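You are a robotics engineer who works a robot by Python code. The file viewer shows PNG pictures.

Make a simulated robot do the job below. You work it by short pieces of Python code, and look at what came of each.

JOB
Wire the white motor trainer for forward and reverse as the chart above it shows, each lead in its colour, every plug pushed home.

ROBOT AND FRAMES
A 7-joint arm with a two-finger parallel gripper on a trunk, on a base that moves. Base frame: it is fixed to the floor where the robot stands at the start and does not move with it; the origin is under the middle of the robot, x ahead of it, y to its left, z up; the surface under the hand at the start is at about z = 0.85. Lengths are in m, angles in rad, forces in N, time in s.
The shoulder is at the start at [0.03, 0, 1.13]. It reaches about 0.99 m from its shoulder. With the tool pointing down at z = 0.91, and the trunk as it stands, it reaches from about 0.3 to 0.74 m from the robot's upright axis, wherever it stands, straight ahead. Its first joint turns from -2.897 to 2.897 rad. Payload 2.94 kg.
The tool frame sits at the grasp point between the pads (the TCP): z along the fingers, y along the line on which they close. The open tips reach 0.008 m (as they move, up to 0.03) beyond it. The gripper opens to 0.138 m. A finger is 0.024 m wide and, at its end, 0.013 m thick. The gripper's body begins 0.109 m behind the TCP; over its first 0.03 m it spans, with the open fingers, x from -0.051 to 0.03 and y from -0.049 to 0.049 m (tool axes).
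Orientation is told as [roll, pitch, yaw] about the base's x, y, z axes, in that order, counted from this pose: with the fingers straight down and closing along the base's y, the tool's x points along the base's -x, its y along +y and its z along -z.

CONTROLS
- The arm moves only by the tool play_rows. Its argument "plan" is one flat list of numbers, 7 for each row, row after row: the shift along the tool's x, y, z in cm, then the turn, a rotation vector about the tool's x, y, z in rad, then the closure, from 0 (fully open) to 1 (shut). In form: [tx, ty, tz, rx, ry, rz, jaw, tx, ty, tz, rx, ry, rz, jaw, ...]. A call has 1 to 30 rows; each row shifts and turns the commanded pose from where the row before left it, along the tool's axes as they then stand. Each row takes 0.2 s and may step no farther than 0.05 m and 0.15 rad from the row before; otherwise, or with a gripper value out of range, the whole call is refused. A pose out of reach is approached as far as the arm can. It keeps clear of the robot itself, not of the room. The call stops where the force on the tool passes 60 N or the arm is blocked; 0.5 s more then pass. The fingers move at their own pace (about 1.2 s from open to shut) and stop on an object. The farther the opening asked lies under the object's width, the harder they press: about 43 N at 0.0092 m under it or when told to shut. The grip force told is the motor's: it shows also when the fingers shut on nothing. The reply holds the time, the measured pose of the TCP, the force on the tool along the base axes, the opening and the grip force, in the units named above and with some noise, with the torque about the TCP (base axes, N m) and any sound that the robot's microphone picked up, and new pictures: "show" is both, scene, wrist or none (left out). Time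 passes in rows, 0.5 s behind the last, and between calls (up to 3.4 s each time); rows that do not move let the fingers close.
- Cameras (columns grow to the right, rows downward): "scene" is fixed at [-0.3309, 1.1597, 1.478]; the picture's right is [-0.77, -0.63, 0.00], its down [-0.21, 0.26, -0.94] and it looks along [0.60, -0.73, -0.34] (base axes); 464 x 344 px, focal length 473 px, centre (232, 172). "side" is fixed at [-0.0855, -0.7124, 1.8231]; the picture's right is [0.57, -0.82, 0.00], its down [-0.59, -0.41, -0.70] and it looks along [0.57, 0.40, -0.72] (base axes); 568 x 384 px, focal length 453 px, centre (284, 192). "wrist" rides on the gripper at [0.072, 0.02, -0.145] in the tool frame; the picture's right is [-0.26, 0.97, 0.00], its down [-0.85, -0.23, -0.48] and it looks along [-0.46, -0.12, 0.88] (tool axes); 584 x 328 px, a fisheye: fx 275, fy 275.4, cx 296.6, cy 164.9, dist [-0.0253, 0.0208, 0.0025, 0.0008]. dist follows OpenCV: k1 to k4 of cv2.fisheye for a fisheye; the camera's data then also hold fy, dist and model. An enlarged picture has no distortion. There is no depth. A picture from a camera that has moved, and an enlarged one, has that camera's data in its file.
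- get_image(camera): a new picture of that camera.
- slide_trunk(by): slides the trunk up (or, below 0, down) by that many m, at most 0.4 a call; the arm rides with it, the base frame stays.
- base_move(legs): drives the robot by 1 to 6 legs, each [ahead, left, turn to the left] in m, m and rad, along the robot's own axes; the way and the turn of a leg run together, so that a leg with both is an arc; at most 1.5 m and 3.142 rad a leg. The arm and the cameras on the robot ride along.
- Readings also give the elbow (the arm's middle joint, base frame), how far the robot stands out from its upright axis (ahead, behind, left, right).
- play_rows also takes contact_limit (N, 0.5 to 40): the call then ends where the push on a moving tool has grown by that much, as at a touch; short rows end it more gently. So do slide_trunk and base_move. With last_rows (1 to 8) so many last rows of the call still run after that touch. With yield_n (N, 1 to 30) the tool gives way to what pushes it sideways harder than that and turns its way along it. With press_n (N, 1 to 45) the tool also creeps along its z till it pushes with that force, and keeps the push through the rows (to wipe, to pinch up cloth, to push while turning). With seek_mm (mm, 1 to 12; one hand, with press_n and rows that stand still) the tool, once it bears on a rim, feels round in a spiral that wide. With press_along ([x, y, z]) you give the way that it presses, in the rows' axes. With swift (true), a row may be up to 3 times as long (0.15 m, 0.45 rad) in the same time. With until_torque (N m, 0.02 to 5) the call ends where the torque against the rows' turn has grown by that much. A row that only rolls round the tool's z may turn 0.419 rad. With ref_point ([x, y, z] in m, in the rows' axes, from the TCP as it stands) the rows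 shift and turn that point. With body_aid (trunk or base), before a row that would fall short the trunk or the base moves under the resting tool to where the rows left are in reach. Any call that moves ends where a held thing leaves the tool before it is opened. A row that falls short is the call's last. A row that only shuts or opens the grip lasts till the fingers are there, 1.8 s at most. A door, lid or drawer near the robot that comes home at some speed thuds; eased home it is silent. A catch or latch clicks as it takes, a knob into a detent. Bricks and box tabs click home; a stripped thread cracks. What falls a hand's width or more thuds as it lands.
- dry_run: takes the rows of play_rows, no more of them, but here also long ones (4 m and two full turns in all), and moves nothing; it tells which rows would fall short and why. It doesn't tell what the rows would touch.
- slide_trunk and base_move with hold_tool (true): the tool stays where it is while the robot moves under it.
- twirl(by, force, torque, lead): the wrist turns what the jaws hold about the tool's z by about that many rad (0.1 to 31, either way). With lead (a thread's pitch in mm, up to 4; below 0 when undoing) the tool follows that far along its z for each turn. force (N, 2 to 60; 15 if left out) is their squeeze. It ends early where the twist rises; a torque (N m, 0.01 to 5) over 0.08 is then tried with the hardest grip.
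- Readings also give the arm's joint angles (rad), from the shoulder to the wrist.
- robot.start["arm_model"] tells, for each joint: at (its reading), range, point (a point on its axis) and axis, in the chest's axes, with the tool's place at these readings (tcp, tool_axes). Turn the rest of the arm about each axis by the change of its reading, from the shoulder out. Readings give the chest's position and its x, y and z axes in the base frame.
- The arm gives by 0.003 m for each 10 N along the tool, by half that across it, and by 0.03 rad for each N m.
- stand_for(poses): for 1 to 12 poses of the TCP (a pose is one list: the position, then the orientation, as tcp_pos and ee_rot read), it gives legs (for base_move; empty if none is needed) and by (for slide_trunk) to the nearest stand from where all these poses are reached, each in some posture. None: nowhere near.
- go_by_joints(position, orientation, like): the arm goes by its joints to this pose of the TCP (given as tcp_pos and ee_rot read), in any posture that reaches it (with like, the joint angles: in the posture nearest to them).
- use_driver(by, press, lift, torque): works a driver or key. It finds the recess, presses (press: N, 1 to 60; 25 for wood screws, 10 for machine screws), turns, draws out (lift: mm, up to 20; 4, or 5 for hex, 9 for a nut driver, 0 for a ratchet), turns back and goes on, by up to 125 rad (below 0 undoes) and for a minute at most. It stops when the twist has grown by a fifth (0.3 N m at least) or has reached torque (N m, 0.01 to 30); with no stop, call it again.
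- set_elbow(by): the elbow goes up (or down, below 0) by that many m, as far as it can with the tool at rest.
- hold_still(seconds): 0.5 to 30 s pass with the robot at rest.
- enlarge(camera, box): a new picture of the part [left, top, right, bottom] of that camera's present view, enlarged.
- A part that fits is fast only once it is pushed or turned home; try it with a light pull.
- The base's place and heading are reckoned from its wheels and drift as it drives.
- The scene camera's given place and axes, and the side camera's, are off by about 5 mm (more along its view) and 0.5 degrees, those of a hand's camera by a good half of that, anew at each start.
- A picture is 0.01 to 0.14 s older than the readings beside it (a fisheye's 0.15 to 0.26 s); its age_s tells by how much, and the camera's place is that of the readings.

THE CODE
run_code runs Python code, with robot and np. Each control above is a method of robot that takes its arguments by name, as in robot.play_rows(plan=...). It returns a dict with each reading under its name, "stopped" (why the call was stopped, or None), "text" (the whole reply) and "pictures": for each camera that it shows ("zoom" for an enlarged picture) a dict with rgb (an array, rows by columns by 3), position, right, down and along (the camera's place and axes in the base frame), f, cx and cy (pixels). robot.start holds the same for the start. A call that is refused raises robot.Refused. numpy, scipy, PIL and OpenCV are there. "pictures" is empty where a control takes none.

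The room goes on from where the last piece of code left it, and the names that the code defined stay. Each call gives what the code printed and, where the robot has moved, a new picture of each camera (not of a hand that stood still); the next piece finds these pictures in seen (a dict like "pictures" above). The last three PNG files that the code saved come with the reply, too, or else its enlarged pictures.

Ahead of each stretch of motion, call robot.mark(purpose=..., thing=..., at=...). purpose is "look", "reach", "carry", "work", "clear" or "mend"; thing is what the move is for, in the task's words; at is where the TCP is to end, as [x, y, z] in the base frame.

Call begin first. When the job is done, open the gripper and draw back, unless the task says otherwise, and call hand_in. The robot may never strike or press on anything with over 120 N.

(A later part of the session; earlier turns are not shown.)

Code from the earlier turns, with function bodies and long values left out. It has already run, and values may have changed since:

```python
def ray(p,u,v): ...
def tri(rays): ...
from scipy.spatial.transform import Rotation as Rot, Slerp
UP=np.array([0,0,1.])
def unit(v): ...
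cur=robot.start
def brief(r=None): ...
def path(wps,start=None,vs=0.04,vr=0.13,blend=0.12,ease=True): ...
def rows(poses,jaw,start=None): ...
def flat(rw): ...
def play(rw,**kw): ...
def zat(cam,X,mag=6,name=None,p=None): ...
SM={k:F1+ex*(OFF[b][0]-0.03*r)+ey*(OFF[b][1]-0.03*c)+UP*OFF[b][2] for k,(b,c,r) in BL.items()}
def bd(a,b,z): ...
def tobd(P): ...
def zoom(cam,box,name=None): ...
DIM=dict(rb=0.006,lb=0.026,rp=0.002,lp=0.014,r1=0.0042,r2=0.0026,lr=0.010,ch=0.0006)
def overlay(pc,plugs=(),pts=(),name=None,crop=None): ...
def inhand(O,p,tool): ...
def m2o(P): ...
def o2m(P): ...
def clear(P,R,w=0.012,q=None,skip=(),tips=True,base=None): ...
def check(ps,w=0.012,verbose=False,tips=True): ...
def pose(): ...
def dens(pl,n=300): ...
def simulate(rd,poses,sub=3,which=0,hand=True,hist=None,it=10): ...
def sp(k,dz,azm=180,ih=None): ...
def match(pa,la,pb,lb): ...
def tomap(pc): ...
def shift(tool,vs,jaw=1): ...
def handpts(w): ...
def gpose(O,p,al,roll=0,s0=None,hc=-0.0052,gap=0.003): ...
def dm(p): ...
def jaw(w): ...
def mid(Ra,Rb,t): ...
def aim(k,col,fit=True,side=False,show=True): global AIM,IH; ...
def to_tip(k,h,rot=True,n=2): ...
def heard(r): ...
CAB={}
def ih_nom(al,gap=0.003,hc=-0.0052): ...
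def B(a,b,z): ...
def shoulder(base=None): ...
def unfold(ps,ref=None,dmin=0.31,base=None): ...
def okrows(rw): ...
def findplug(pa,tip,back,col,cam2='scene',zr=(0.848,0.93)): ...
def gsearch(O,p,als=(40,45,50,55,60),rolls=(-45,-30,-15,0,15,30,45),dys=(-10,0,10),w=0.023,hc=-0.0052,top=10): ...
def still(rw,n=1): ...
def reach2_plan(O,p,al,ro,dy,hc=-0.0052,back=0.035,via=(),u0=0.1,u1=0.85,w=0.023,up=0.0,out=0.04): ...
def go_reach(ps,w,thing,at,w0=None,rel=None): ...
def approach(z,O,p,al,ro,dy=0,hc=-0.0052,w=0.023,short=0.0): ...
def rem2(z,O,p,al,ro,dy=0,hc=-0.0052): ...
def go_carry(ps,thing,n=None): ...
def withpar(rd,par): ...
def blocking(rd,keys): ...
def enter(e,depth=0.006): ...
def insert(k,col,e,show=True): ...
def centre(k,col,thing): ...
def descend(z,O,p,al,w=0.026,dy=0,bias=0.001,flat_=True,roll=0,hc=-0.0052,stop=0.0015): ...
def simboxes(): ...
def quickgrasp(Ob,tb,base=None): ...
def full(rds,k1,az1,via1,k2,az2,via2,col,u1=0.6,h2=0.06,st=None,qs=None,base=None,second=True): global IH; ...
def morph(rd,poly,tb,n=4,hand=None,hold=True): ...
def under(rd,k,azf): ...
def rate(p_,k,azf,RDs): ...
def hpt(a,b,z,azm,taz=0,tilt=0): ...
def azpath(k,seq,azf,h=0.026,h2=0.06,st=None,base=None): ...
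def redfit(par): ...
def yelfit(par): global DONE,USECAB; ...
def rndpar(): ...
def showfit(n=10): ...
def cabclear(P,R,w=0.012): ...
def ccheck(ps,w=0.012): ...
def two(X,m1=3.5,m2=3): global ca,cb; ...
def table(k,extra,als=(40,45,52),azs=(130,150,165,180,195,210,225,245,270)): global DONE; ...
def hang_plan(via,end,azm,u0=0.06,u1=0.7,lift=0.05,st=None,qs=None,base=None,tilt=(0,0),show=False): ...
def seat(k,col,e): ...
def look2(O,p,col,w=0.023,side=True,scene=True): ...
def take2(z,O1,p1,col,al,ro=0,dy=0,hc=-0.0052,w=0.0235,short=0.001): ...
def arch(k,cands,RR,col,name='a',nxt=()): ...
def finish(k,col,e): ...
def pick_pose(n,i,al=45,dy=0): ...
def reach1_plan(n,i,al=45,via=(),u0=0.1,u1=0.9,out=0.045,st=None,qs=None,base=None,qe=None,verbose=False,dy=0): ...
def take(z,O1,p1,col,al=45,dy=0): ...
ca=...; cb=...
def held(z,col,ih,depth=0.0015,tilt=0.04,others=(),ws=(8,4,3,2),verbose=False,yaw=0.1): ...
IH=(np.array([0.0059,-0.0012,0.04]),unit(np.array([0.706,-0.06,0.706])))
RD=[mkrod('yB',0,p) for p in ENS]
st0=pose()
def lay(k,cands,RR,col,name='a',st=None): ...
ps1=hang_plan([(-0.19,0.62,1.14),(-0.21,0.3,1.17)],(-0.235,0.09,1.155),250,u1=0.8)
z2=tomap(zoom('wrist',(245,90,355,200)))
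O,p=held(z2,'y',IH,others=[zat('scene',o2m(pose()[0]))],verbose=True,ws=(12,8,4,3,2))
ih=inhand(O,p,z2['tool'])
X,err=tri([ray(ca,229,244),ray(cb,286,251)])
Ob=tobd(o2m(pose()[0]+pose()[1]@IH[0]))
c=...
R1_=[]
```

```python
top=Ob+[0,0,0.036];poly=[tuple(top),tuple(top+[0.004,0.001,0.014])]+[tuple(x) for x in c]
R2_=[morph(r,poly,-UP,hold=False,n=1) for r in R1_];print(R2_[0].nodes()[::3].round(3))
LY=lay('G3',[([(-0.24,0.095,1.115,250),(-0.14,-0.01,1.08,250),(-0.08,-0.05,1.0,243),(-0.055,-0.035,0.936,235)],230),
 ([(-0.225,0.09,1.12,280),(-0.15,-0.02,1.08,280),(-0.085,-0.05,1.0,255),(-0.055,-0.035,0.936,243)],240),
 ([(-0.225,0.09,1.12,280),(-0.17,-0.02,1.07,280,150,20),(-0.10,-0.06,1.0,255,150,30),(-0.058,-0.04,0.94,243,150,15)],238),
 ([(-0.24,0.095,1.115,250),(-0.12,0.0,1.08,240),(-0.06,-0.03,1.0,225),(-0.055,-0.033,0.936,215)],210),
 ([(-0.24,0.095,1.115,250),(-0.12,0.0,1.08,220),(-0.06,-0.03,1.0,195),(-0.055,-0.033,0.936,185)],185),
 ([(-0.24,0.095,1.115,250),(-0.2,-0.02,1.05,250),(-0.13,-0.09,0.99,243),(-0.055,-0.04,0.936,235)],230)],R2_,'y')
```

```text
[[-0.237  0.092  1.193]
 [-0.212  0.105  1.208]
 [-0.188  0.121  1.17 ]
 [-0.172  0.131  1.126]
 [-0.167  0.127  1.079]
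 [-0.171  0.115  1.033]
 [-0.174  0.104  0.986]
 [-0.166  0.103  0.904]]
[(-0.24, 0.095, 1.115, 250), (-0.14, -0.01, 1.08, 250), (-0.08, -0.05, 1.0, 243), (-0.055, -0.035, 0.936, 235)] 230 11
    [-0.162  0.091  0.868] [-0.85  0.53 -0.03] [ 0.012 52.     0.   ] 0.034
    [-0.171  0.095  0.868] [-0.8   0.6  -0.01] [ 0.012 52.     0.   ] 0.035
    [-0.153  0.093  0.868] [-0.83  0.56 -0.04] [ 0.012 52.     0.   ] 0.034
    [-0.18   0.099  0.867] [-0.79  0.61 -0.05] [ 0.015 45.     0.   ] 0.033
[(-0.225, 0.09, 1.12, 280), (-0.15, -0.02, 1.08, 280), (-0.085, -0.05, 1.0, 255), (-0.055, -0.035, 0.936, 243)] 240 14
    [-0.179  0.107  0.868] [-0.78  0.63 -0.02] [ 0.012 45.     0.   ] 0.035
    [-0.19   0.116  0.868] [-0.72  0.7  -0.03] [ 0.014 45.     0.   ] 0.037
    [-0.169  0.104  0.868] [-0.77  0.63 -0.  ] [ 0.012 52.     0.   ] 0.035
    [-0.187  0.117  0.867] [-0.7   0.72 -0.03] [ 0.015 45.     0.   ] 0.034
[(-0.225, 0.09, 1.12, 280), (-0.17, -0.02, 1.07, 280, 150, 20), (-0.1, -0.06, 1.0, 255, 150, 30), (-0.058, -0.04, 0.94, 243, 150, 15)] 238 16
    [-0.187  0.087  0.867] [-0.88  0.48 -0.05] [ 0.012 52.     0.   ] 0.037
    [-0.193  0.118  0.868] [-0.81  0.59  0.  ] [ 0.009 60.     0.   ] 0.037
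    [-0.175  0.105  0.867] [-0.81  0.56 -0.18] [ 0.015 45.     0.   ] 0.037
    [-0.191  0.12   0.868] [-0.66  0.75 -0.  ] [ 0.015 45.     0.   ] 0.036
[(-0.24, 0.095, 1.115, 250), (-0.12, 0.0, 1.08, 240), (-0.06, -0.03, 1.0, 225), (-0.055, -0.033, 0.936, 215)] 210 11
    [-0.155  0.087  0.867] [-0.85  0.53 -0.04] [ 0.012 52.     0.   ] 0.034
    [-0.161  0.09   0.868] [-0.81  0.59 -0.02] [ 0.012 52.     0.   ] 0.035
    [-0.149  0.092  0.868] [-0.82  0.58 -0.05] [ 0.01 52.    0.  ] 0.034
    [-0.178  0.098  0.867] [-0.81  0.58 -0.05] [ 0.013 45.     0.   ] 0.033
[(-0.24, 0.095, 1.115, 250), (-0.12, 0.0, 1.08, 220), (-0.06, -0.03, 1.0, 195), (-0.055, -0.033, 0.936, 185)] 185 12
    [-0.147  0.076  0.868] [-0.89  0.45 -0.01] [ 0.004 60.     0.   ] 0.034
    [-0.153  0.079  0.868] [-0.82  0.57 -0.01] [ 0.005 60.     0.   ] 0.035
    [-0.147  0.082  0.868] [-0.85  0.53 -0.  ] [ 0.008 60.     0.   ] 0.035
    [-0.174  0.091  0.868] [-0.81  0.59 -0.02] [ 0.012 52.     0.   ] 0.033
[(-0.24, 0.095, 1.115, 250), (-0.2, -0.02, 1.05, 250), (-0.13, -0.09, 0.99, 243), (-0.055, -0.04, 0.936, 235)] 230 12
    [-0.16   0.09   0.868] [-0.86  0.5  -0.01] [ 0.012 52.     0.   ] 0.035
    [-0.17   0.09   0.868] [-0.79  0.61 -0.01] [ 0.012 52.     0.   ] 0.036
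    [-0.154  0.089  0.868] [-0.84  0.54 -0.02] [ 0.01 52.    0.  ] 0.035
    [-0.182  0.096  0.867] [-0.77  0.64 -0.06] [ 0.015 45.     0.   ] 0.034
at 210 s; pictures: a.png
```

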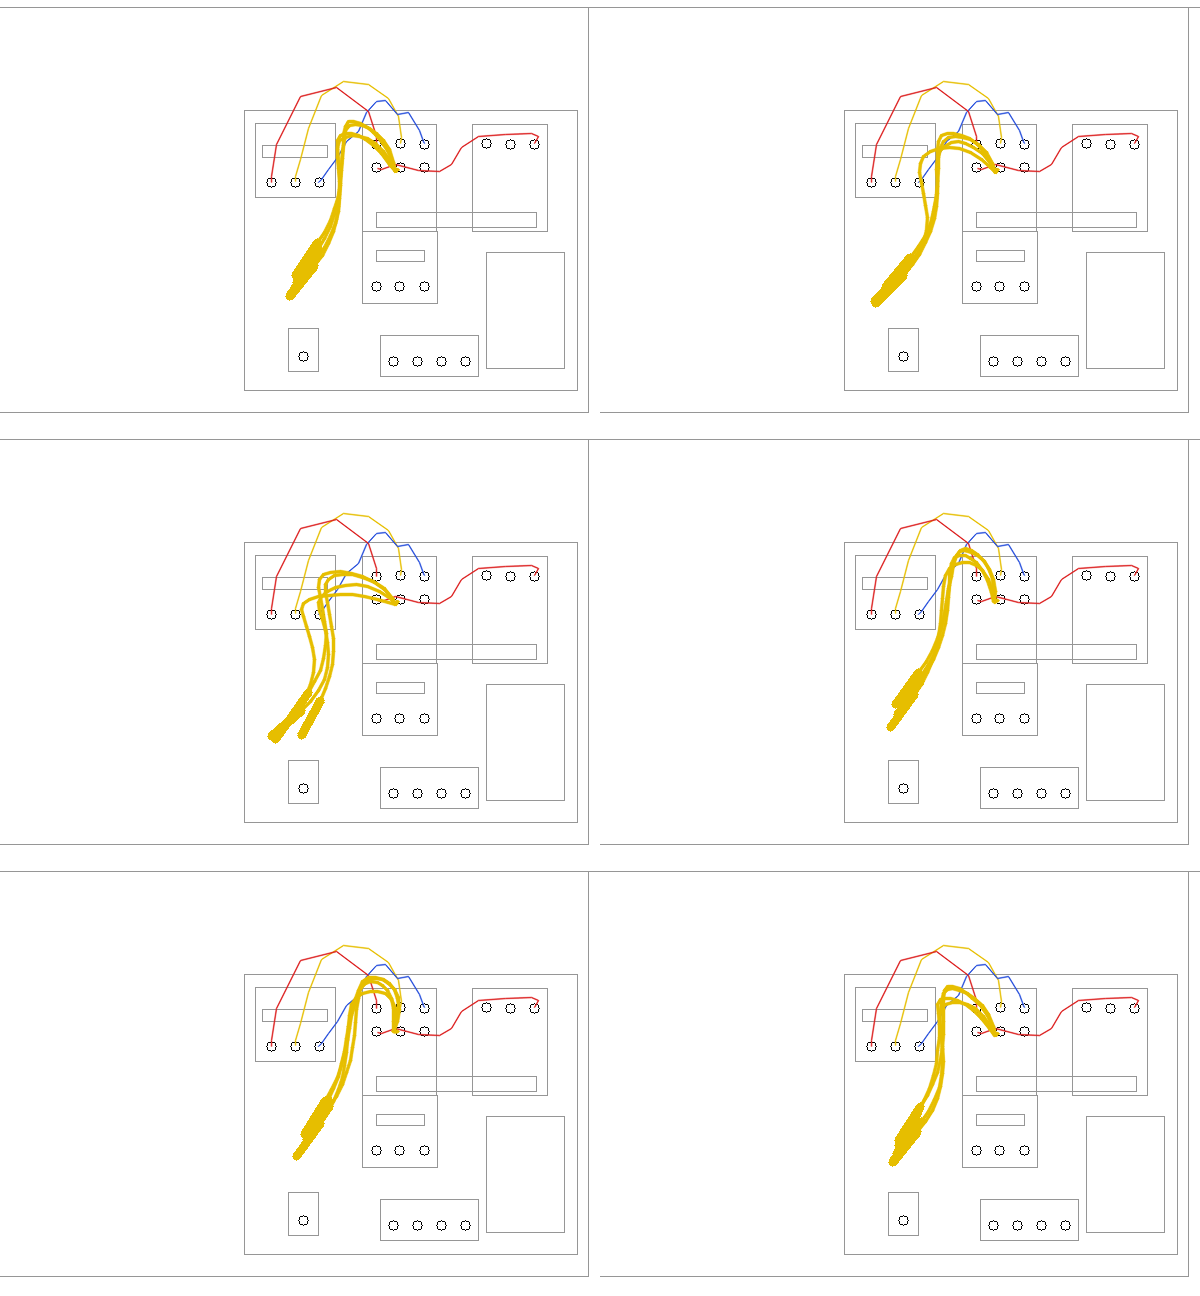

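```python
seq=[(-0.228,0.09,1.12,272),(-0.15,-0.015,1.08,272),(-0.085,-0.045,1.0,252),(-0.062,-0.036,0.94,236)]
st=pose();p2=path(unfold(path([hpt(*s) for s in seq],vs=0.02,vr=0.06,start=st),IH[0]),blend=0.03,start=st);check(p2)
print([np.linalg.norm(P-R[:,2]*0.272-shoulder()).round(2).item() for P,R in p2]);print(clear(*sp('G3',-0.001,233),skip=('fwd',)))
print([tobd(o2m(P+R@IH[0])).round(3).tolist() for P,R in p2])
go_carry(p2,'yellow lead, first plug to FORWARD lower 3')
e=aim('G3','y');zat('scene',bd(-0.08,0.04,0.93),mag=6,name='c')
```

```text
rows 12 ik 0.0055 q_end [ 0.52  0.97 -0.39  1.19  1.1   1.45 -2.11] max dq 0.21 min clear 11 (0.0245, 'wires', (0.012, 0.019, 0.03)) end (0.0245, 'wires', (0.012, 0.019, 0.03))
[0.54, 0.55, 0.57, 0.6, 0.64, 0.67, 0.68, 0.68, 0.68, 0.66, 0.64, 0.63]
(0.0059, 'plugF3', (-0.012, -0.019, 0.03))
[[-0.233, 0.09, 1.147], [-0.231, 0.09, 1.136], [-0.227, 0.088, 1.125], [-0.209, 0.064, 1.11], [-0.187, 0.034, 1.099], [-0.164, 0.005, 1.087], [-0.14, -0.018, 1.067], [-0.116, -0.03, 1.038], [-0.093, -0.04, 1.009], [-0.078, -0.042, 0.981], [-0.067, -0.038, 0.954], [-0.062, -0.036, 0.94]]
t 212.6 tcp [ 0.6665 -0.4859  0.9705] rot [ 0.085 -0.794  1.016] F [-0.5, 0.2, -0.8] w 0.0123 gf 42.6 
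 q [0.555, 0.97, -0.321, 1.173, 1.052, 1.428, -2.093] stop None
sockets 5 G5 G3 R1 T1 R3 adj [ 0.0002 -0.0024 -0.0001  0.0011  0.0003  0.0011] rms px 0.04
plug [ 0.6792 -0.4646  0.9372] [ 0.0075 -0.0189 -0.9998] n [92, 41] med 0.12 {}
IH (array([ 0.0049, -0.0011,  0.0422]), array([ 0.7205, -0.0767,  0.6892])) tip-socket mm [-28.5  -7.   17.6] axis [ 0.006 -0.02  -1.   ]
at 213 s; pictures: scene, wrist, side, a.png, b.png, c.png
```

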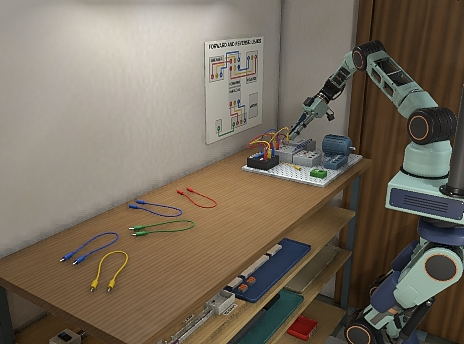

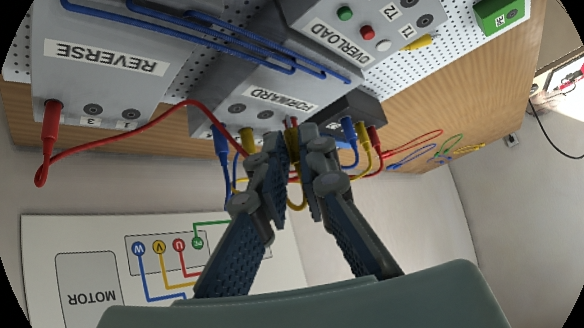

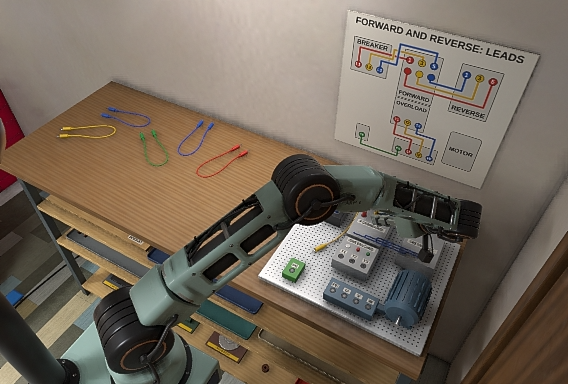

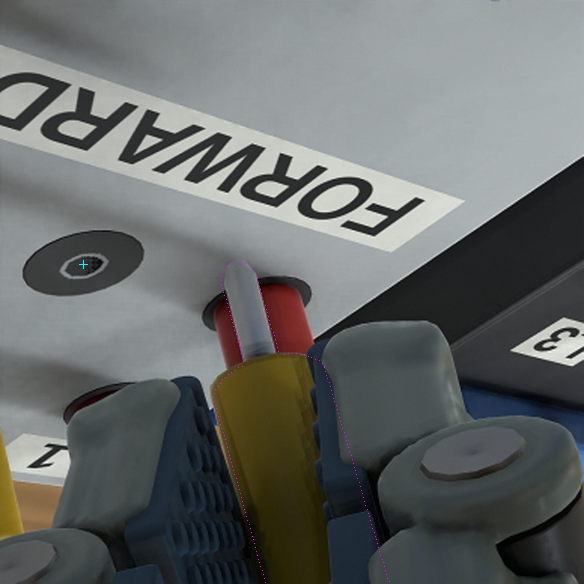

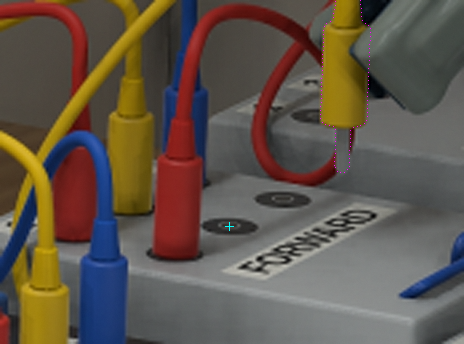

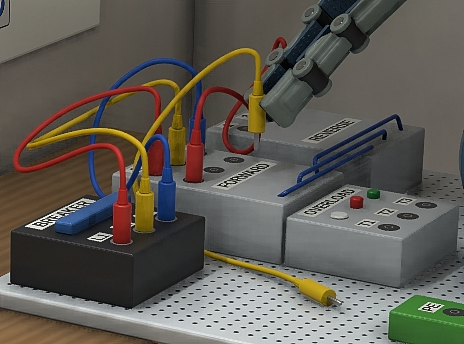

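```python
def glide(k,h,n=3,hmid=None):
    tool,O,p,e=AIM;Rc=Rot.from_rotvec(np.cross(p,-UP)).as_matrix();R=Rc@tool[1];tipl=IH[0]+IH[1]*DIM['lp'];P=SM[k]+UP*h-R@tipl
    ts=np.array({2:[0.6,1],3:[0.35,0.75,1],4:[0.25,0.55,0.85,1]}[n])
    return still(rows([(tool[0]+(P-tool[0])*[t,t,t**2],mid(tool[1],R,t)) for t in ts],1,tool))
robot.mark(purpose='carry',thing='yellow lead, first plug to FORWARD lower 3',at=list(map(float,sp('G3',0.021,236)[0])))
play(glide('G3',0.007,4));brief();e=aim('G3','y')
```

```text
t 213.8 tcp [ 0.694  -0.478   0.9617] rot [ 0.104 -0.801  0.998] F [-0.6, -0.1, -0.5] w 0.0123 gf 42.5 
 q [0.552, 1.042, -0.3, 1.054, 1.063, 1.435, -2.021] stop None
sockets 4 G5 G3 R1 R3 adj [ 0.0007 -0.0025 -0.0001  0.0001  0.0001 -0.0008] rms px 0.02
plug [ 0.7059 -0.4577  0.9287] [ 0.0033 -0.009  -1.    ] n [107, 39] med 0.09 {}
IH (array([ 0.0052, -0.001 ,  0.0414]), array([ 0.7211, -0.0806,  0.6881])) tip-socket mm [-1.3 -2.5  9.1] axis [ 0.002 -0.009 -1.   ]
at 214 s; pictures: scene, wrist, side, a.png, b.png
```

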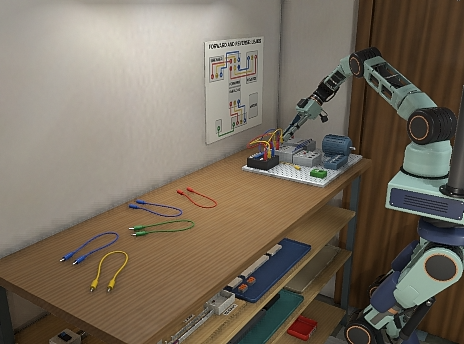

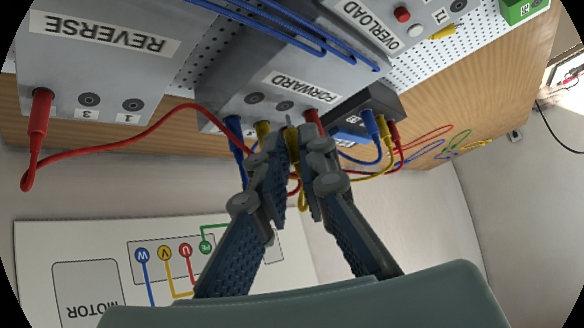

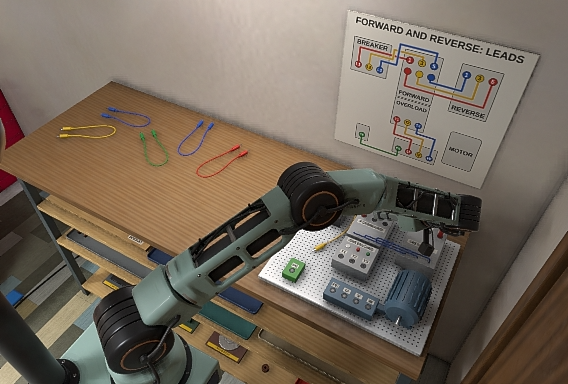

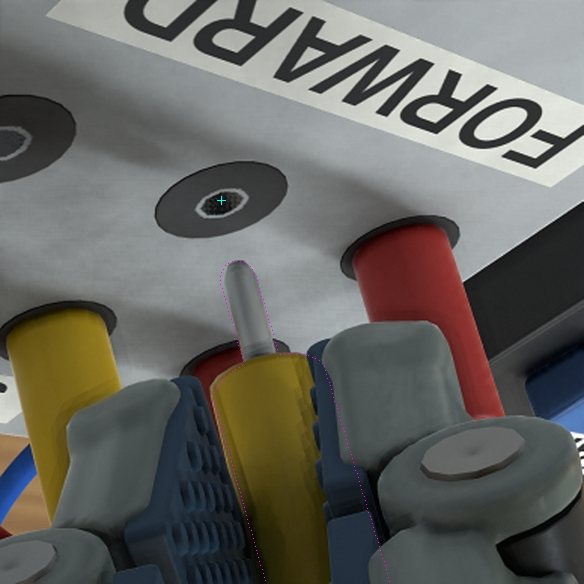

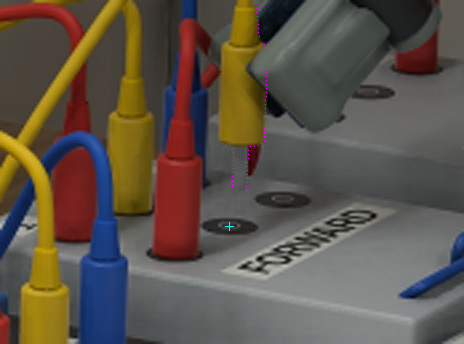

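```python
e=centre('G3','y','yellow lead, first plug into FORWARD lower 3')
```

```text
t 214.6 tcp [ 0.6958 -0.4747  0.9553] rot [ 0.116 -0.802  0.989] F [-1.1, 0.3, -0.1] w 0.0123 gf 42.6 
 q [0.552, 1.056, -0.295, 1.045, 1.065, 1.433, -2.018] stop None
sockets 4 G5 G3 R1 R3 adj [ 0.0002 -0.0017 -0.0012  0.0008  0.0005 -0.0016] rms px 0.03
plug [ 0.7072 -0.4547  0.9222] [-0.0242  0.0352 -0.9991] n [117, 40] med 0.06 {}
IH (array([ 0.0052, -0.001 ,  0.0417]), array([ 0.7076, -0.0425,  0.7054])) tip-socket mm [-0.1  1.   2.6] axis [-0.021  0.037 -0.999]
at 215 s; pictures: scene, wrist, side, a.png, b.png
```

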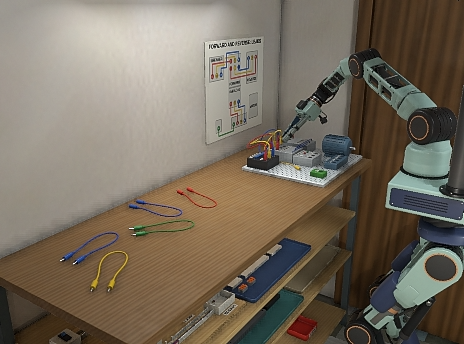

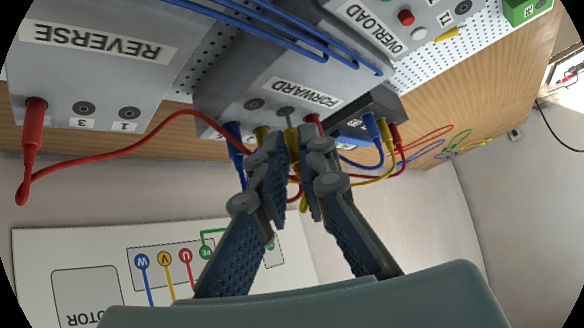

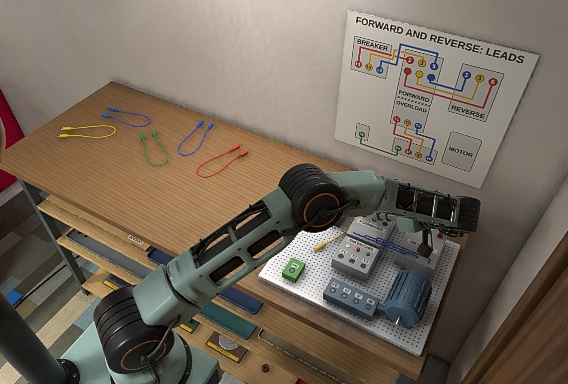

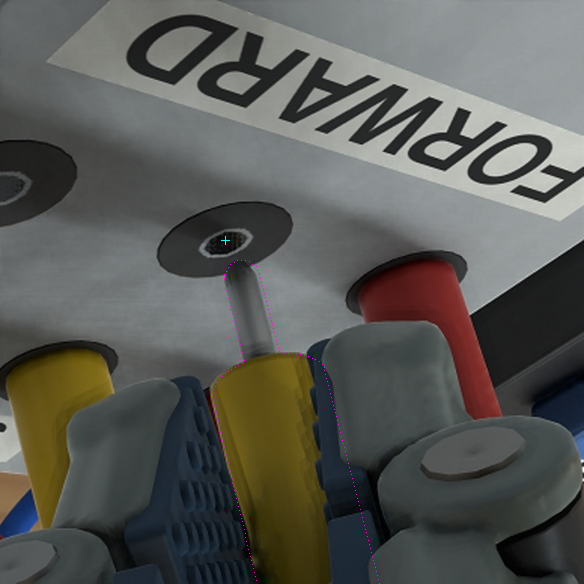

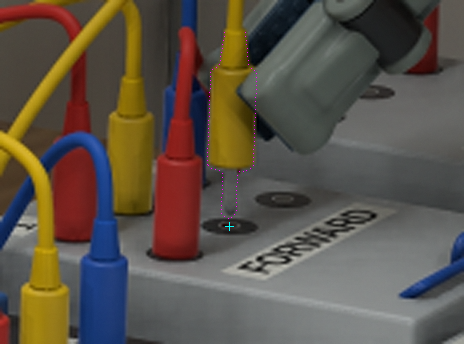

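```python
IH=(np.array([0.0052,-0.0013,0.0415]),unit(np.array([0.715,-0.058,0.697])))
e=aim('G3','y',fit=False,show=False)
play(still(to_tip('G3',0.0015,n=1)));brief();e=aim('G3','y',fit=False)
```

```text
sockets 4 G5 G3 R1 R3 adj [ 0.0002 -0.0017 -0.0012  0.0007  0.0004 -0.0016] rms px 0.03
IH (array([ 0.0052, -0.0013,  0.0415]), array([ 0.7149, -0.058 ,  0.6969])) tip-socket mm [0.2 0.5 2.7] axis [-0.014  0.019 -1.   ]
t 215.3 tcp [ 0.6955 -0.4775  0.9549] rot [ 0.091 -0.798  1.008] F [-0.1, -0.5, -0.7] w 0.0123 gf 42.4 
 q [0.548, 1.044, -0.297, 1.068, 1.065, 1.414, -2.037] stop None
sockets 4 G5 G3 R1 R3 adj [-0.0006 -0.0036  0.0011  0.0009  0.0005 -0.0029] rms px 0.03
IH (array([ 0.0052, -0.0013,  0.0415]), array([ 0.7149, -0.058 ,  0.6969])) tip-socket mm [ 0.4 -0.5  2.2] axis [-0.002  0.004 -1.   ]
at 215 s; pictures: scene, wrist, side, a.png, b.png
```

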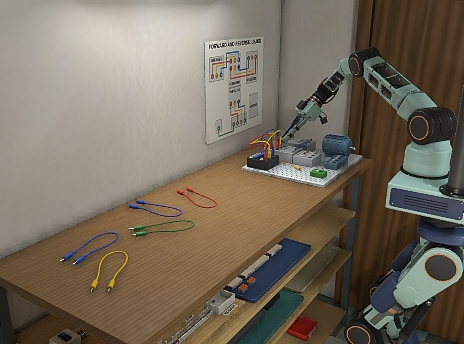

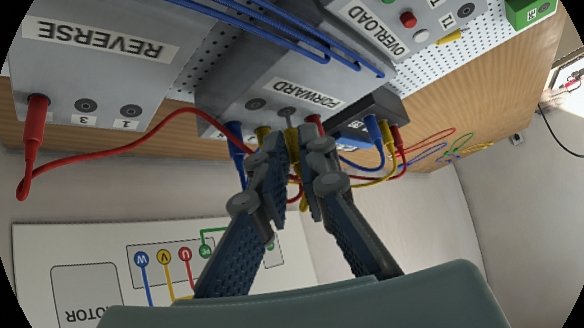

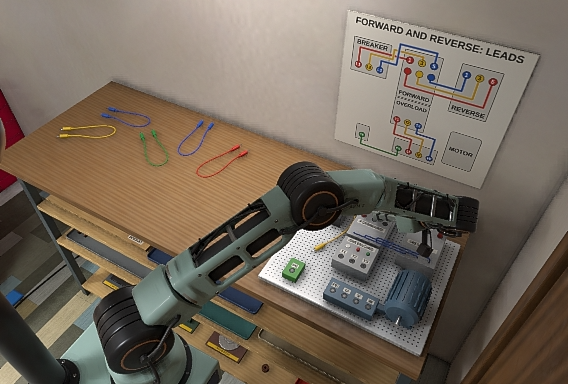

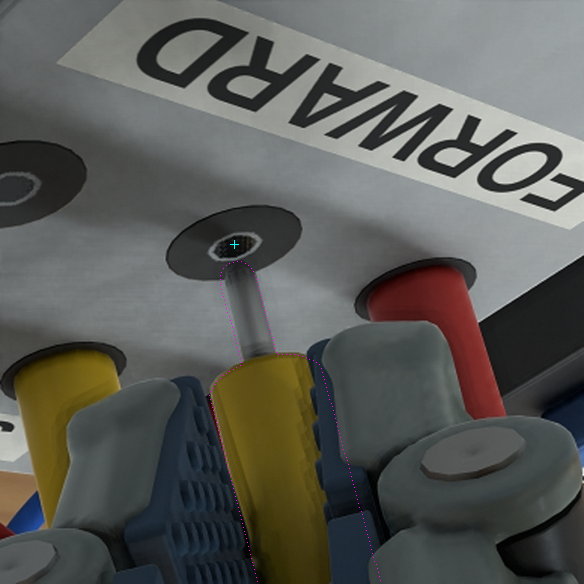

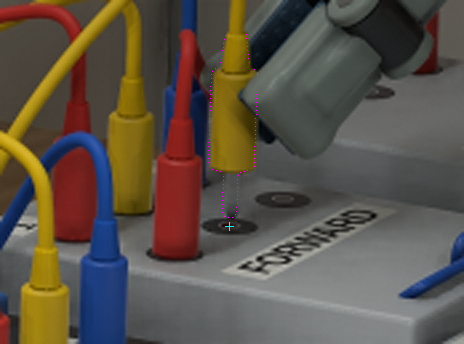

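```python
def enter(e,depth=0.0058):
    tool=AIM[0];n=int(np.ceil((e[2]+depth)/0.002));dz=-(e[2]+depth)/n
    r=play(still(shift(tool,[(-e[0],-e[1],dz*0.3),(0,0,dz*0.7)]+[(0,0,dz)]*(n-1))),contact_limit=6.5);brief();return r
def pull(extra=0.0047):
    up=max(cur['ft_force'][2],0)*0.00042+extra
    r=play(shift(AIM[0],[(0,0,up/2),(0,0,up/2),(0,0,0),(0,0,0)]));print('pull',round(up,4),r.get('mean force'),heard(r));return r
ok=insert('G3','y',e)
```

```text
t 216.8 tcp [ 0.6948 -0.4758  0.9493] rot [ 0.084 -0.8    1.009] F [2.1, -2.4, 2.2] w 0.0123 gf 43.1 
 q [0.55, 1.047, -0.291, 1.082, 1.07, 1.4, -2.053] stop None
sockets 5 G5 G3 R1 R3 T1 adj [-0.0002 -0.0026  0.0011  0.0009 -0.0003 -0.0007] rms px 0.03
IH (array([ 0.0052, -0.0013,  0.0415]), array([ 0.7149, -0.058 ,  0.6969])) tip-socket mm [ 0.3  0.1 -2.2] axis [ 0.004  0.004 -1.   ]
t 218.6 tcp [ 0.6954 -0.4748  0.9383] rot [ 0.07  -0.81   1.026] F [-0.6, -2.8, 13.4] w 0.0123 gf 43.1 
 q [0.557, 1.068, -0.281, 1.079, 1.077, 1.389, -2.079] stop None
['heard: snap']
pull 0.0103 [3.77, -0.93, -2.53] []
sockets 5 G5 R1 R3 T1 PE adj [-0.0006 -0.0026 -0.0004  0.0017  0.0002 -0.0007] rms px 0.1
IH (array([ 0.0052, -0.0013,  0.0415]), array([ 0.7149, -0.058 ,  0.6969])) tip-socket mm [  0.5   0.4 -14. ] axis [ 0.006  0.001 -1.   ]
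HOME
at 220 s; pictures: scene, wrist, side, a.png, b.png
```

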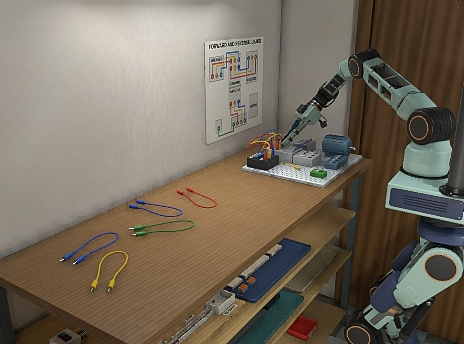

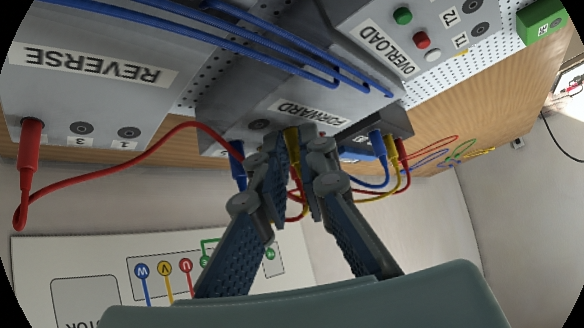

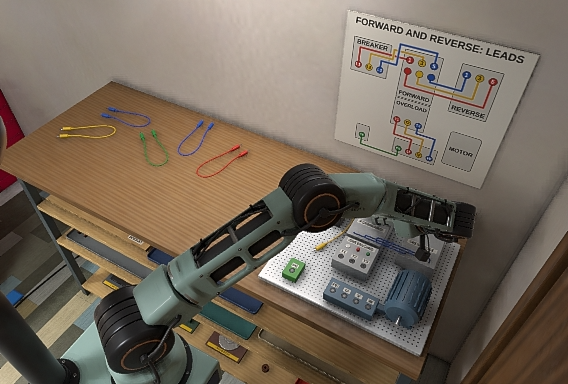

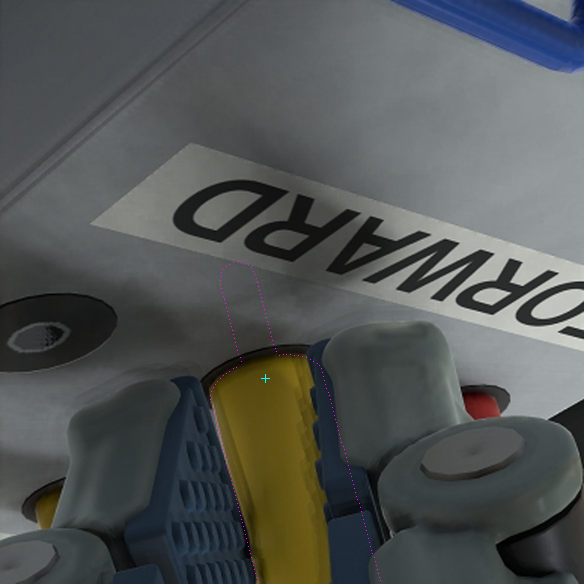

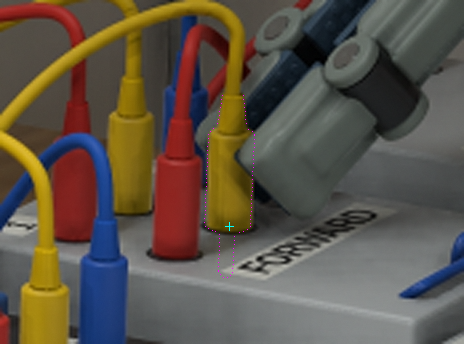

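```python
two(bd(-0.12,0.06,0.89),6,5)
```

```text
at 220 s; pictures: a.png, b.png
```

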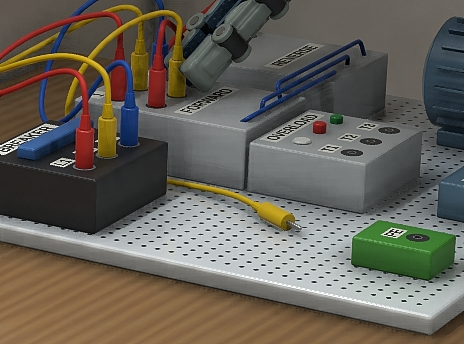

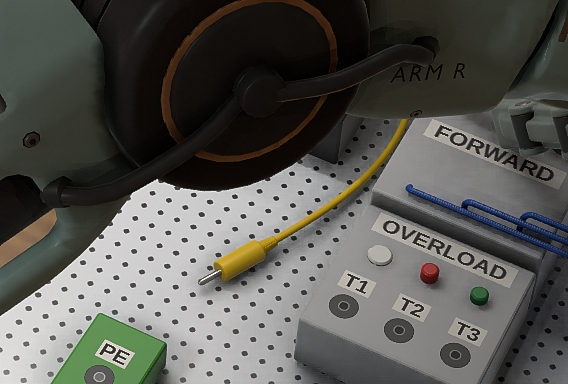

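```python
Of,pf=findplug(cb,(198,283),(277,240),'y')
res=gsearch(Of,pf,als=(45,48,52,56,60),rolls=(-8,0,8),dys=(-5,0,5,10),w=0.0225)
```

```text
plug [ 0.5597 -0.3664  0.8679] [-0.9337  0.3577 -0.0161] n [61, 29] med 0.26 {}
bd [-0.1682  0.0724  0.8679] az 153.6 el -0.9
(0.0065, 52, 0, 10, (0.0099, 'ovl', (-0.014, -0.031, -0.007)), (0.0011, 'board'), 0.685)
(0.006, 56, 0, 10, (0.0102, 'ovl', (-0.014, -0.031, -0.007)), (0.0011, 'board'), 0.668)
(0.0059, 52, 0, 5, (0.0083, 'ovl', (-0.014, -0.029, -0.016)), (0.0011, 'board'), 0.684)
(0.0058, 56, 0, 5, (0.009, 'ovl', (-0.014, -0.03, -0.011)), (0.0011, 'board'), 0.667)
(0.0056, 56, 0, 0, (0.0078, 'ovl', (-0.014, -0.029, -0.016)), (0.0011, 'board'), 0.665)
(0.0056, 60, 0, 0, (0.0086, 'ovl', (-0.014, -0.03, -0.011)), (0.0011, 'board'), 0.647)
(0.0055, 52, 0, 0, (0.0069, 'ovl', (-0.014, -0.029, -0.016)), (0.0011, 'board'), 0.682)
(0.0055, 60, 0, 5, (0.0095, 'ovl', (-0.014, -0.03, -0.011)), (0.0011, 'board'), 0.649)
(0.0055, 60, 0, 10, (0.0105, 'ovl', (-0.014, -0.031, -0.007)), (0.0011, 'board'), 0.65)
(0.0049, 48, 0, 5, (0.0065, 'ovl', (-0.014, -0.03, -0.025)), (0.0011, 'board'), 0.7)
at 220 s; pictures: a.png, b.png
```

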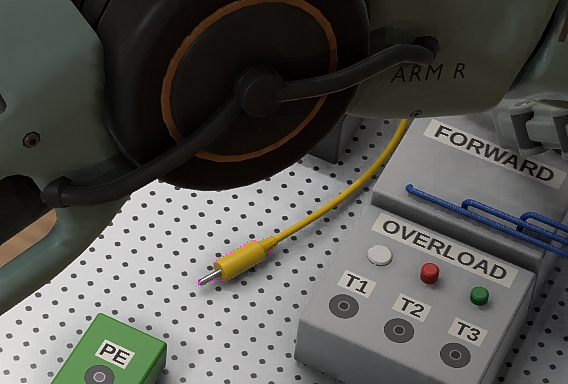

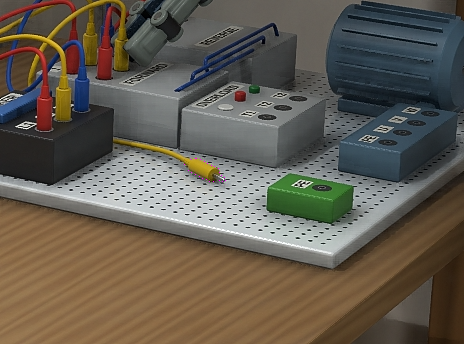

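```python
CAB['y2']=(np.array([(-0.03,-0.03,0.942),(-0.027,-0.027,0.965),(-0.015,-0.015,0.972),(0.01,0.015,0.945),(0.015,0.03,0.91),(0,0.035,0.88),(-0.04,0.03,0.866),(-0.1,0.04,0.866)]),'y')
for al in (50,52,55,58):
    P,R=gpose(m2o(Of),dm(pf),al);print(al,clear(P,R,0.0225,skip=('board',)),cabclear(P+R[:,2]*0.0,R,0.0225),[ (a_,clear(*sp('R3',-0.001,a_,ih_nom(al)),skip=('rev',))[:2]) for a_ in (140,150,160,170,180)])
    H=handpts(0.0225);H=H[H[:,2]<-0.05];X=o2m(P+H[:,:3]@R.T);Bq=np.array([tobd(x) for x in X]);print('   body-cables',{n:round(float((np.linalg.norm(Bq[:,None]-dens(c,60),axis=2).min(1)-H[:,3]).min()),3) for n,(c,_) in CAB.items()})
ps,Pg,Rg=reach2_plan(Of,pf,53,0,0,via=[(-0.10,-0.02,1.0)],w=0.0225,u0=0.12,up=0.3)
check(ps[1:],0.0225,verbose=True);ccheck(ps[1:],0.0225)
print([tobd(o2m(P)).round(3).tolist() for P,R in ps]);print([np.linalg.norm(P-R[:,2]*0.272-shoulder()).round(3).item() for P,R in ps])
rw=rows(ps,jaw(0.0225));print(okrows(rw));r=robot.dry_run(plan=flat(rw[:30]));print(r['text'])
```

```text
50 (0.0066, 'ovl', (-0.014, -0.028, -0.02)) (0.002, 'b1', (-0.051, 0.05, -0.109)) [(140, (0.0066, 'plugR5')), (150, (0.005, 'plugR5')), (160, (0.0044, 'plugR5')), (170, (0.0044, 'plugR5')), (180, (-0.009, 'motor'))]
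   body-cables {'y1': 0.035, 'b1': 0.004, 'r1': 0.028, 'r2': 0.011, 'y2': 0.015}
52 (0.0069, 'ovl', (-0.014, -0.029, -0.016)) (0.003, 'b1', (-0.051, 0.05, -0.109)) [(140, (0.0066, 'plugR5')), (150, (0.005, 'plugR5')), (160, (0.0044, 'plugR5')), (170, (0.0023, 'motor')), (180, (-0.0157, 'motor'))]
   body-cables {'y1': 0.035, 'b1': 0.005, 'r1': 0.035, 'r2': 0.015, 'y2': 0.02}
55 (0.0076, 'ovl', (-0.014, -0.029, -0.016)) (0.004, 'b1', (-0.051, 0.05, -0.109)) [(140, (0.0066, 'plugR5')), (150, (0.005, 'plugR5')), (160, (0.0044, 'plugR5')), (170, (0.0001, 'motor')), (180, (-0.0258, 'motor'))]
   body-cables {'y1': 0.035, 'b1': 0.006, 'r1': 0.044, 'r2': 0.022, 'y2': 0.027}
58 (0.0083, 'ovl', (-0.014, -0.03, -0.011)) (0.008, 'b1', (-0.051, 0.05, -0.109)) [(140, (0.0066, 'plugR5')), (150, (0.005, 'plugR5')), (160, (0.0044, 'plugR5')), (170, (0.0003, 'motor')), (180, (-0.035, 'motor'))]
   body-cables {'y1': 0.037, 'b1': 0.01, 'r1': 0.053, 'r2': 0.029, 'y2': 0.035}
rows 18 ik 0.0038 q_end [ 0.1   1.26 -0.66  0.72  0.62  1.93 -0.05] max dq 0.14 min clear 0 (0.0145, 'plugF5', (-0.012, -0.024, 0.03)) end (0.0172, 'ovl', (-0.012, -0.024, 0.02))
approach (0.007, 'ovl', (-0.014, -0.031, -0.007))
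rows 18 ik 0.0038 q_end [ 0.1   1.26 -0.66  0.72  0.62  1.93 -0.05] max dq 0.14 min clear 0 (0.0145, 'plugF5', (-0.012, -0.024, 0.03)) end (0.0172, 'ovl', (-0.012, -0.024, 0.02))
[ 0.57  1.06 -0.32  0.98  1.02  1.5  -1.91] (0.0145, 'plugF5', (-0.012, -0.024, 0.03))
[ 0.56  1.08 -0.34  0.91  0.99  1.57 -1.76] (0.0203, 'plugG3', (-0.012, -0.011, 0.03))
[ 0.54  1.09 -0.37  0.86  0.96  1.63 -1.62] (0.0211, 'plugG3', (-0.012, -0.011, 0.03))
[ 0.52  1.1  -0.39  0.83  0.93  1.68 -1.49] (0.0191, 'plugG3', (-0.012, -0.024, 0.03))
[ 0.49  1.1  -0.42  0.8   0.9   1.72 -1.36] (0.0226, 'plugG3', (-0.012, -0.024, 0.03))
[ 0.46  1.1  -0.45  0.78  0.88  1.77 -1.24] (0.0307, 'plugG3', (-0.012, -0.024, 0.03))
[ 0.43  1.11 -0.47  0.76  0.85  1.81 -1.12] (0.0349, 'wires', (0.012, -0.024, 0.03))
[ 0.41  1.11 -0.5   0.74  0.83  1.85 -1.  ] (0.0381, 'wires', (0.012, -0.024, 0.03))
[ 0.37  1.13 -0.52  0.72  0.81  1.88 -0.88] (0.0376, 'wires', (-0.012, -0.024, 0.03))
[ 0.34  1.14 -0.55  0.69  0.79  1.91 -0.76] (0.0334, 'wires', (-0.012, -0.024, 0.03))
[ 0.31  1.16 -0.57  0.67  0.77  1.93 -0.65] (0.0286, 'wires', (-0.012, -0.024, 0.03))
[ 0.28  1.19 -0.6   0.65  0.75  1.96 -0.53] (0.0252, 'wires', (-0.012, -0.024, 0.03))
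[ 0.25  1.21 -0.62  0.63  0.73  1.98 -0.42] (0.026, 'wires', (-0.012, -0.024, 0.03))
[ 0.22  1.23 -0.65  0.61  0.72  2.   -0.3 ] (0.0302, 'wires', (-0.012, -0.024, 0.03))
[ 0.19  1.24 -0.64  0.59  0.67  2.01 -0.18] (0.0352, 'fwd', (-0.012, -0.024, 0.03))
[ 0.16  1.26 -0.64  0.6   0.64  2.01 -0.09] (0.0316, 'ovl', (-0.012, -0.024, 0.03))
[ 0.13  1.27 -0.66  0.64  0.62  1.99 -0.03] (0.0225, 'ovl', (-0.012, -0.024, 0.03))
[ 0.1   1.26 -0.66  0.72  0.62  1.93 -0.05] (0.0172, 'ovl', (-0.012, -0.024, 0.02))
  cables 0 (-0.0, 'r2', (0.012, -0.024, 0.02)) end (0.026, 'r2', (-0.051, 0.0, -0.109))
[[-0.048, -0.059, 0.951], [-0.054, -0.067, 0.964], [-0.06, -0.069, 0.973], [-0.066, -0.063, 0.979], [-0.072, -0.055, 0.983], [-0.079, -0.047, 0.987], [-0.085, -0.039, 0.99], [-0.091, -0.031, 0.994], [-0.097, -0.023, 0.997], [-0.101, -0.015, 0.996], [-0.104, -0.006, 0.993], [-0.106, 0.003, 0.988], [-0.109, 0.012, 0.983], [-0.111, 0.021, 0.979], [-0.114, 0.03, 0.974], [-0.116, 0.038, 0.97], [-0.12, 0.045, 0.96], [-0.125, 0.051, 0.945], [-0.131, 0.054, 0.927]]
[0.646, 0.658, 0.668, 0.674, 0.677, 0.68, 0.683, 0.685, 0.687, 0.689, 0.691, 0.693, 0.695, 0.697, 0.698, 0.699, 0.699, 0.696, 0.689]
True
every row is in reach
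at 220 s; pictures: scene, wrist, side
```

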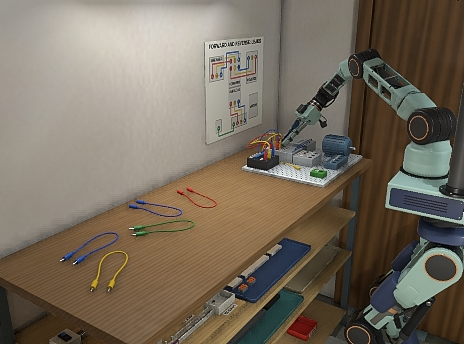

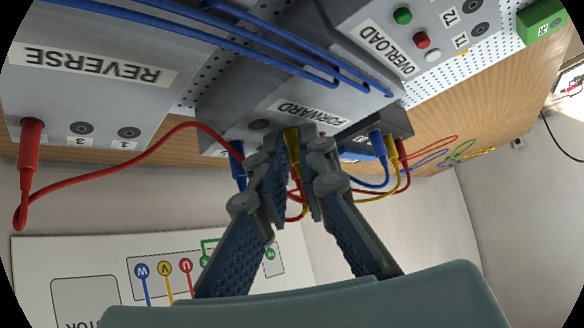

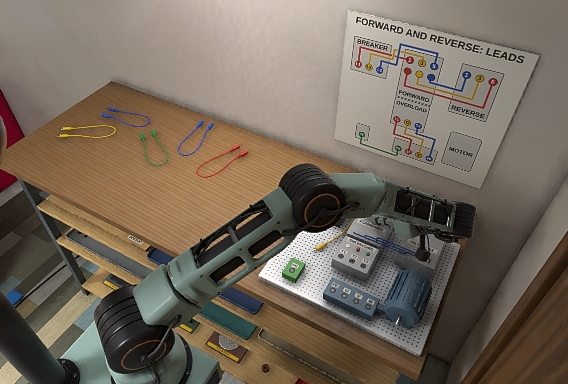

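```python
ps,Pg,Rg=reach2_plan(Of,pf,54,0,0,via=[(-0.105,-0.02,0.995)],w=0.0225,u0=0.14,up=0.3)
go_reach(ps,0.0225,'yellow lead, second plug',Pg,w0=0.0182,rel='yellow lead, plug in FORWARD lower 3')
z,O1,p1=look2(Of,pf,'y',w=0.0225)
```

```text
rows 18 ik 0.0 q_end [ 0.07  1.25 -0.73  0.76  0.66  1.91 -0.09] max dq 0.14 min clear 0 (0.0159, 'plugG3', (-0.012, -0.011, 0.03)) end (0.0175, 'ovl', (-0.012, -0.024, 0.02))
approach (0.0072, 'ovl', (-0.014, -0.03, -0.011))
t 224.9 tcp [ 0.5953 -0.3804  0.9327] rot [ 0.002  0.613 -0.364] F [-1.0, 0.9, 0.6] w 0.0224 gf 0.1 
 q [0.077, 1.244, -0.709, 0.763, 0.649, 1.913, -0.079] stop None
sockets 8 T1 T2 T3 PE PM U V W adj [ 0.0026 -0.0033 -0.0009  0.0014 -0.0005 -0.0054] rms px 0.05
plug [ 0.5601 -0.3661  0.8672] [-0.9294  0.3673 -0.0355] n [123, 72, 37] med 0.37 {}
moved mm [ 0.4  0.3 -0.7] az 153.0 el -2.0
at 225 s; pictures: scene, wrist, side, a.png, b.png
```

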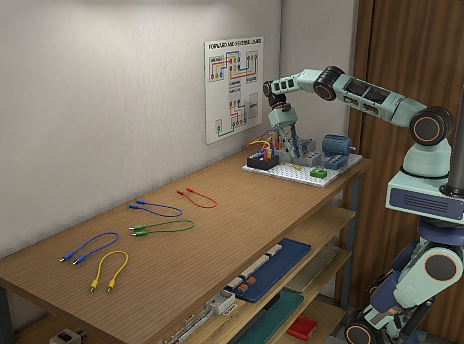

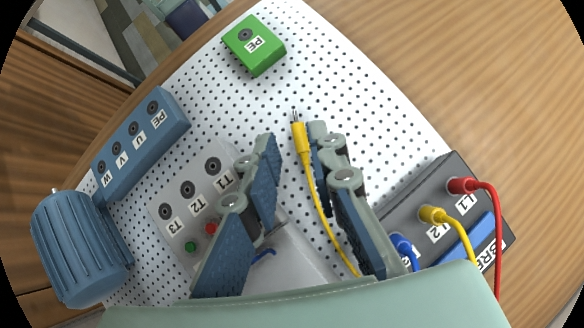

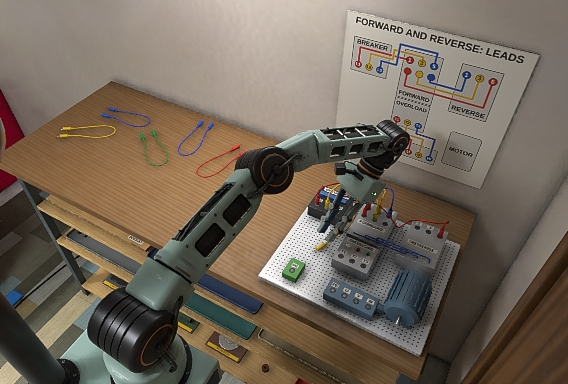

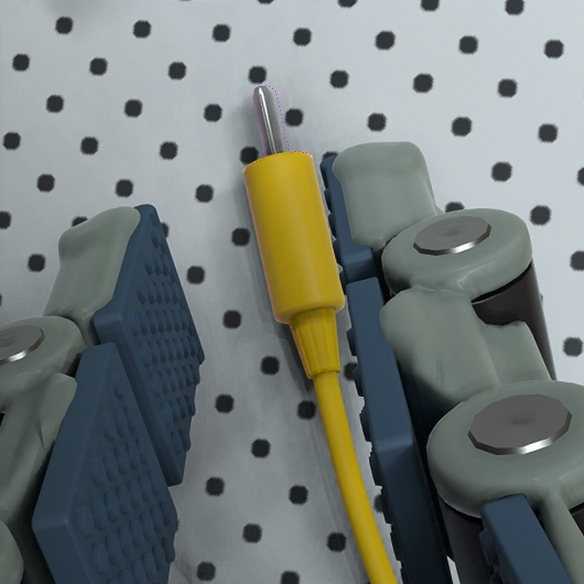

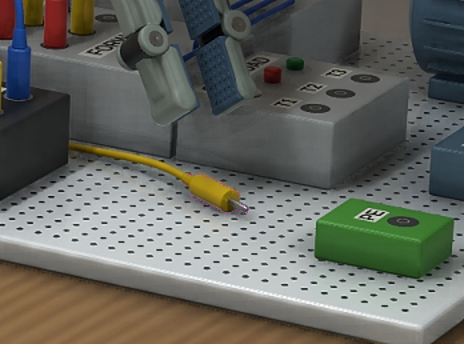

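```python
O1=O1+UP*0.0004;p1=unit(p1*[1,1,0.5])
Pg,Rg=approach(z,O1,p1,54,0,0,w=0.0225,short=0.0015)
z,O1,p1=look2(O1,p1,'y',w=0.0225);dv=rem2(z,O1,p1,54,0,0)
```

```text
t 225.9 tcp [ 0.5863 -0.373   0.8965] rot [ 0.003  0.614 -0.363] F [0.3, -0.3, 0.1] w 0.0224 gf 0.1 
 q [0.045, 1.258, -0.693, 0.862, 0.648, 1.819, -0.103] stop None
sockets 8 T1 T2 PE T3 PM U V W adj [ 0.001  -0.0027  0.0006  0.0016  0.0003 -0.0031] rms px 0.05
plug [ 0.5598 -0.3668  0.8683] [-0.9339  0.3573 -0.0076] n [165, 46, 26] med 0.42 {}
moved mm [-0.4 -0.7  0.7] az 153.6 el -0.4
remaining mm [ 0.1 -1.3  0. ] in tool [-0.5 -1.1 -0.4] rot [-0.002  0.006  0.005]
at 226 s; pictures: scene, wrist, side, a.png, b.png
```

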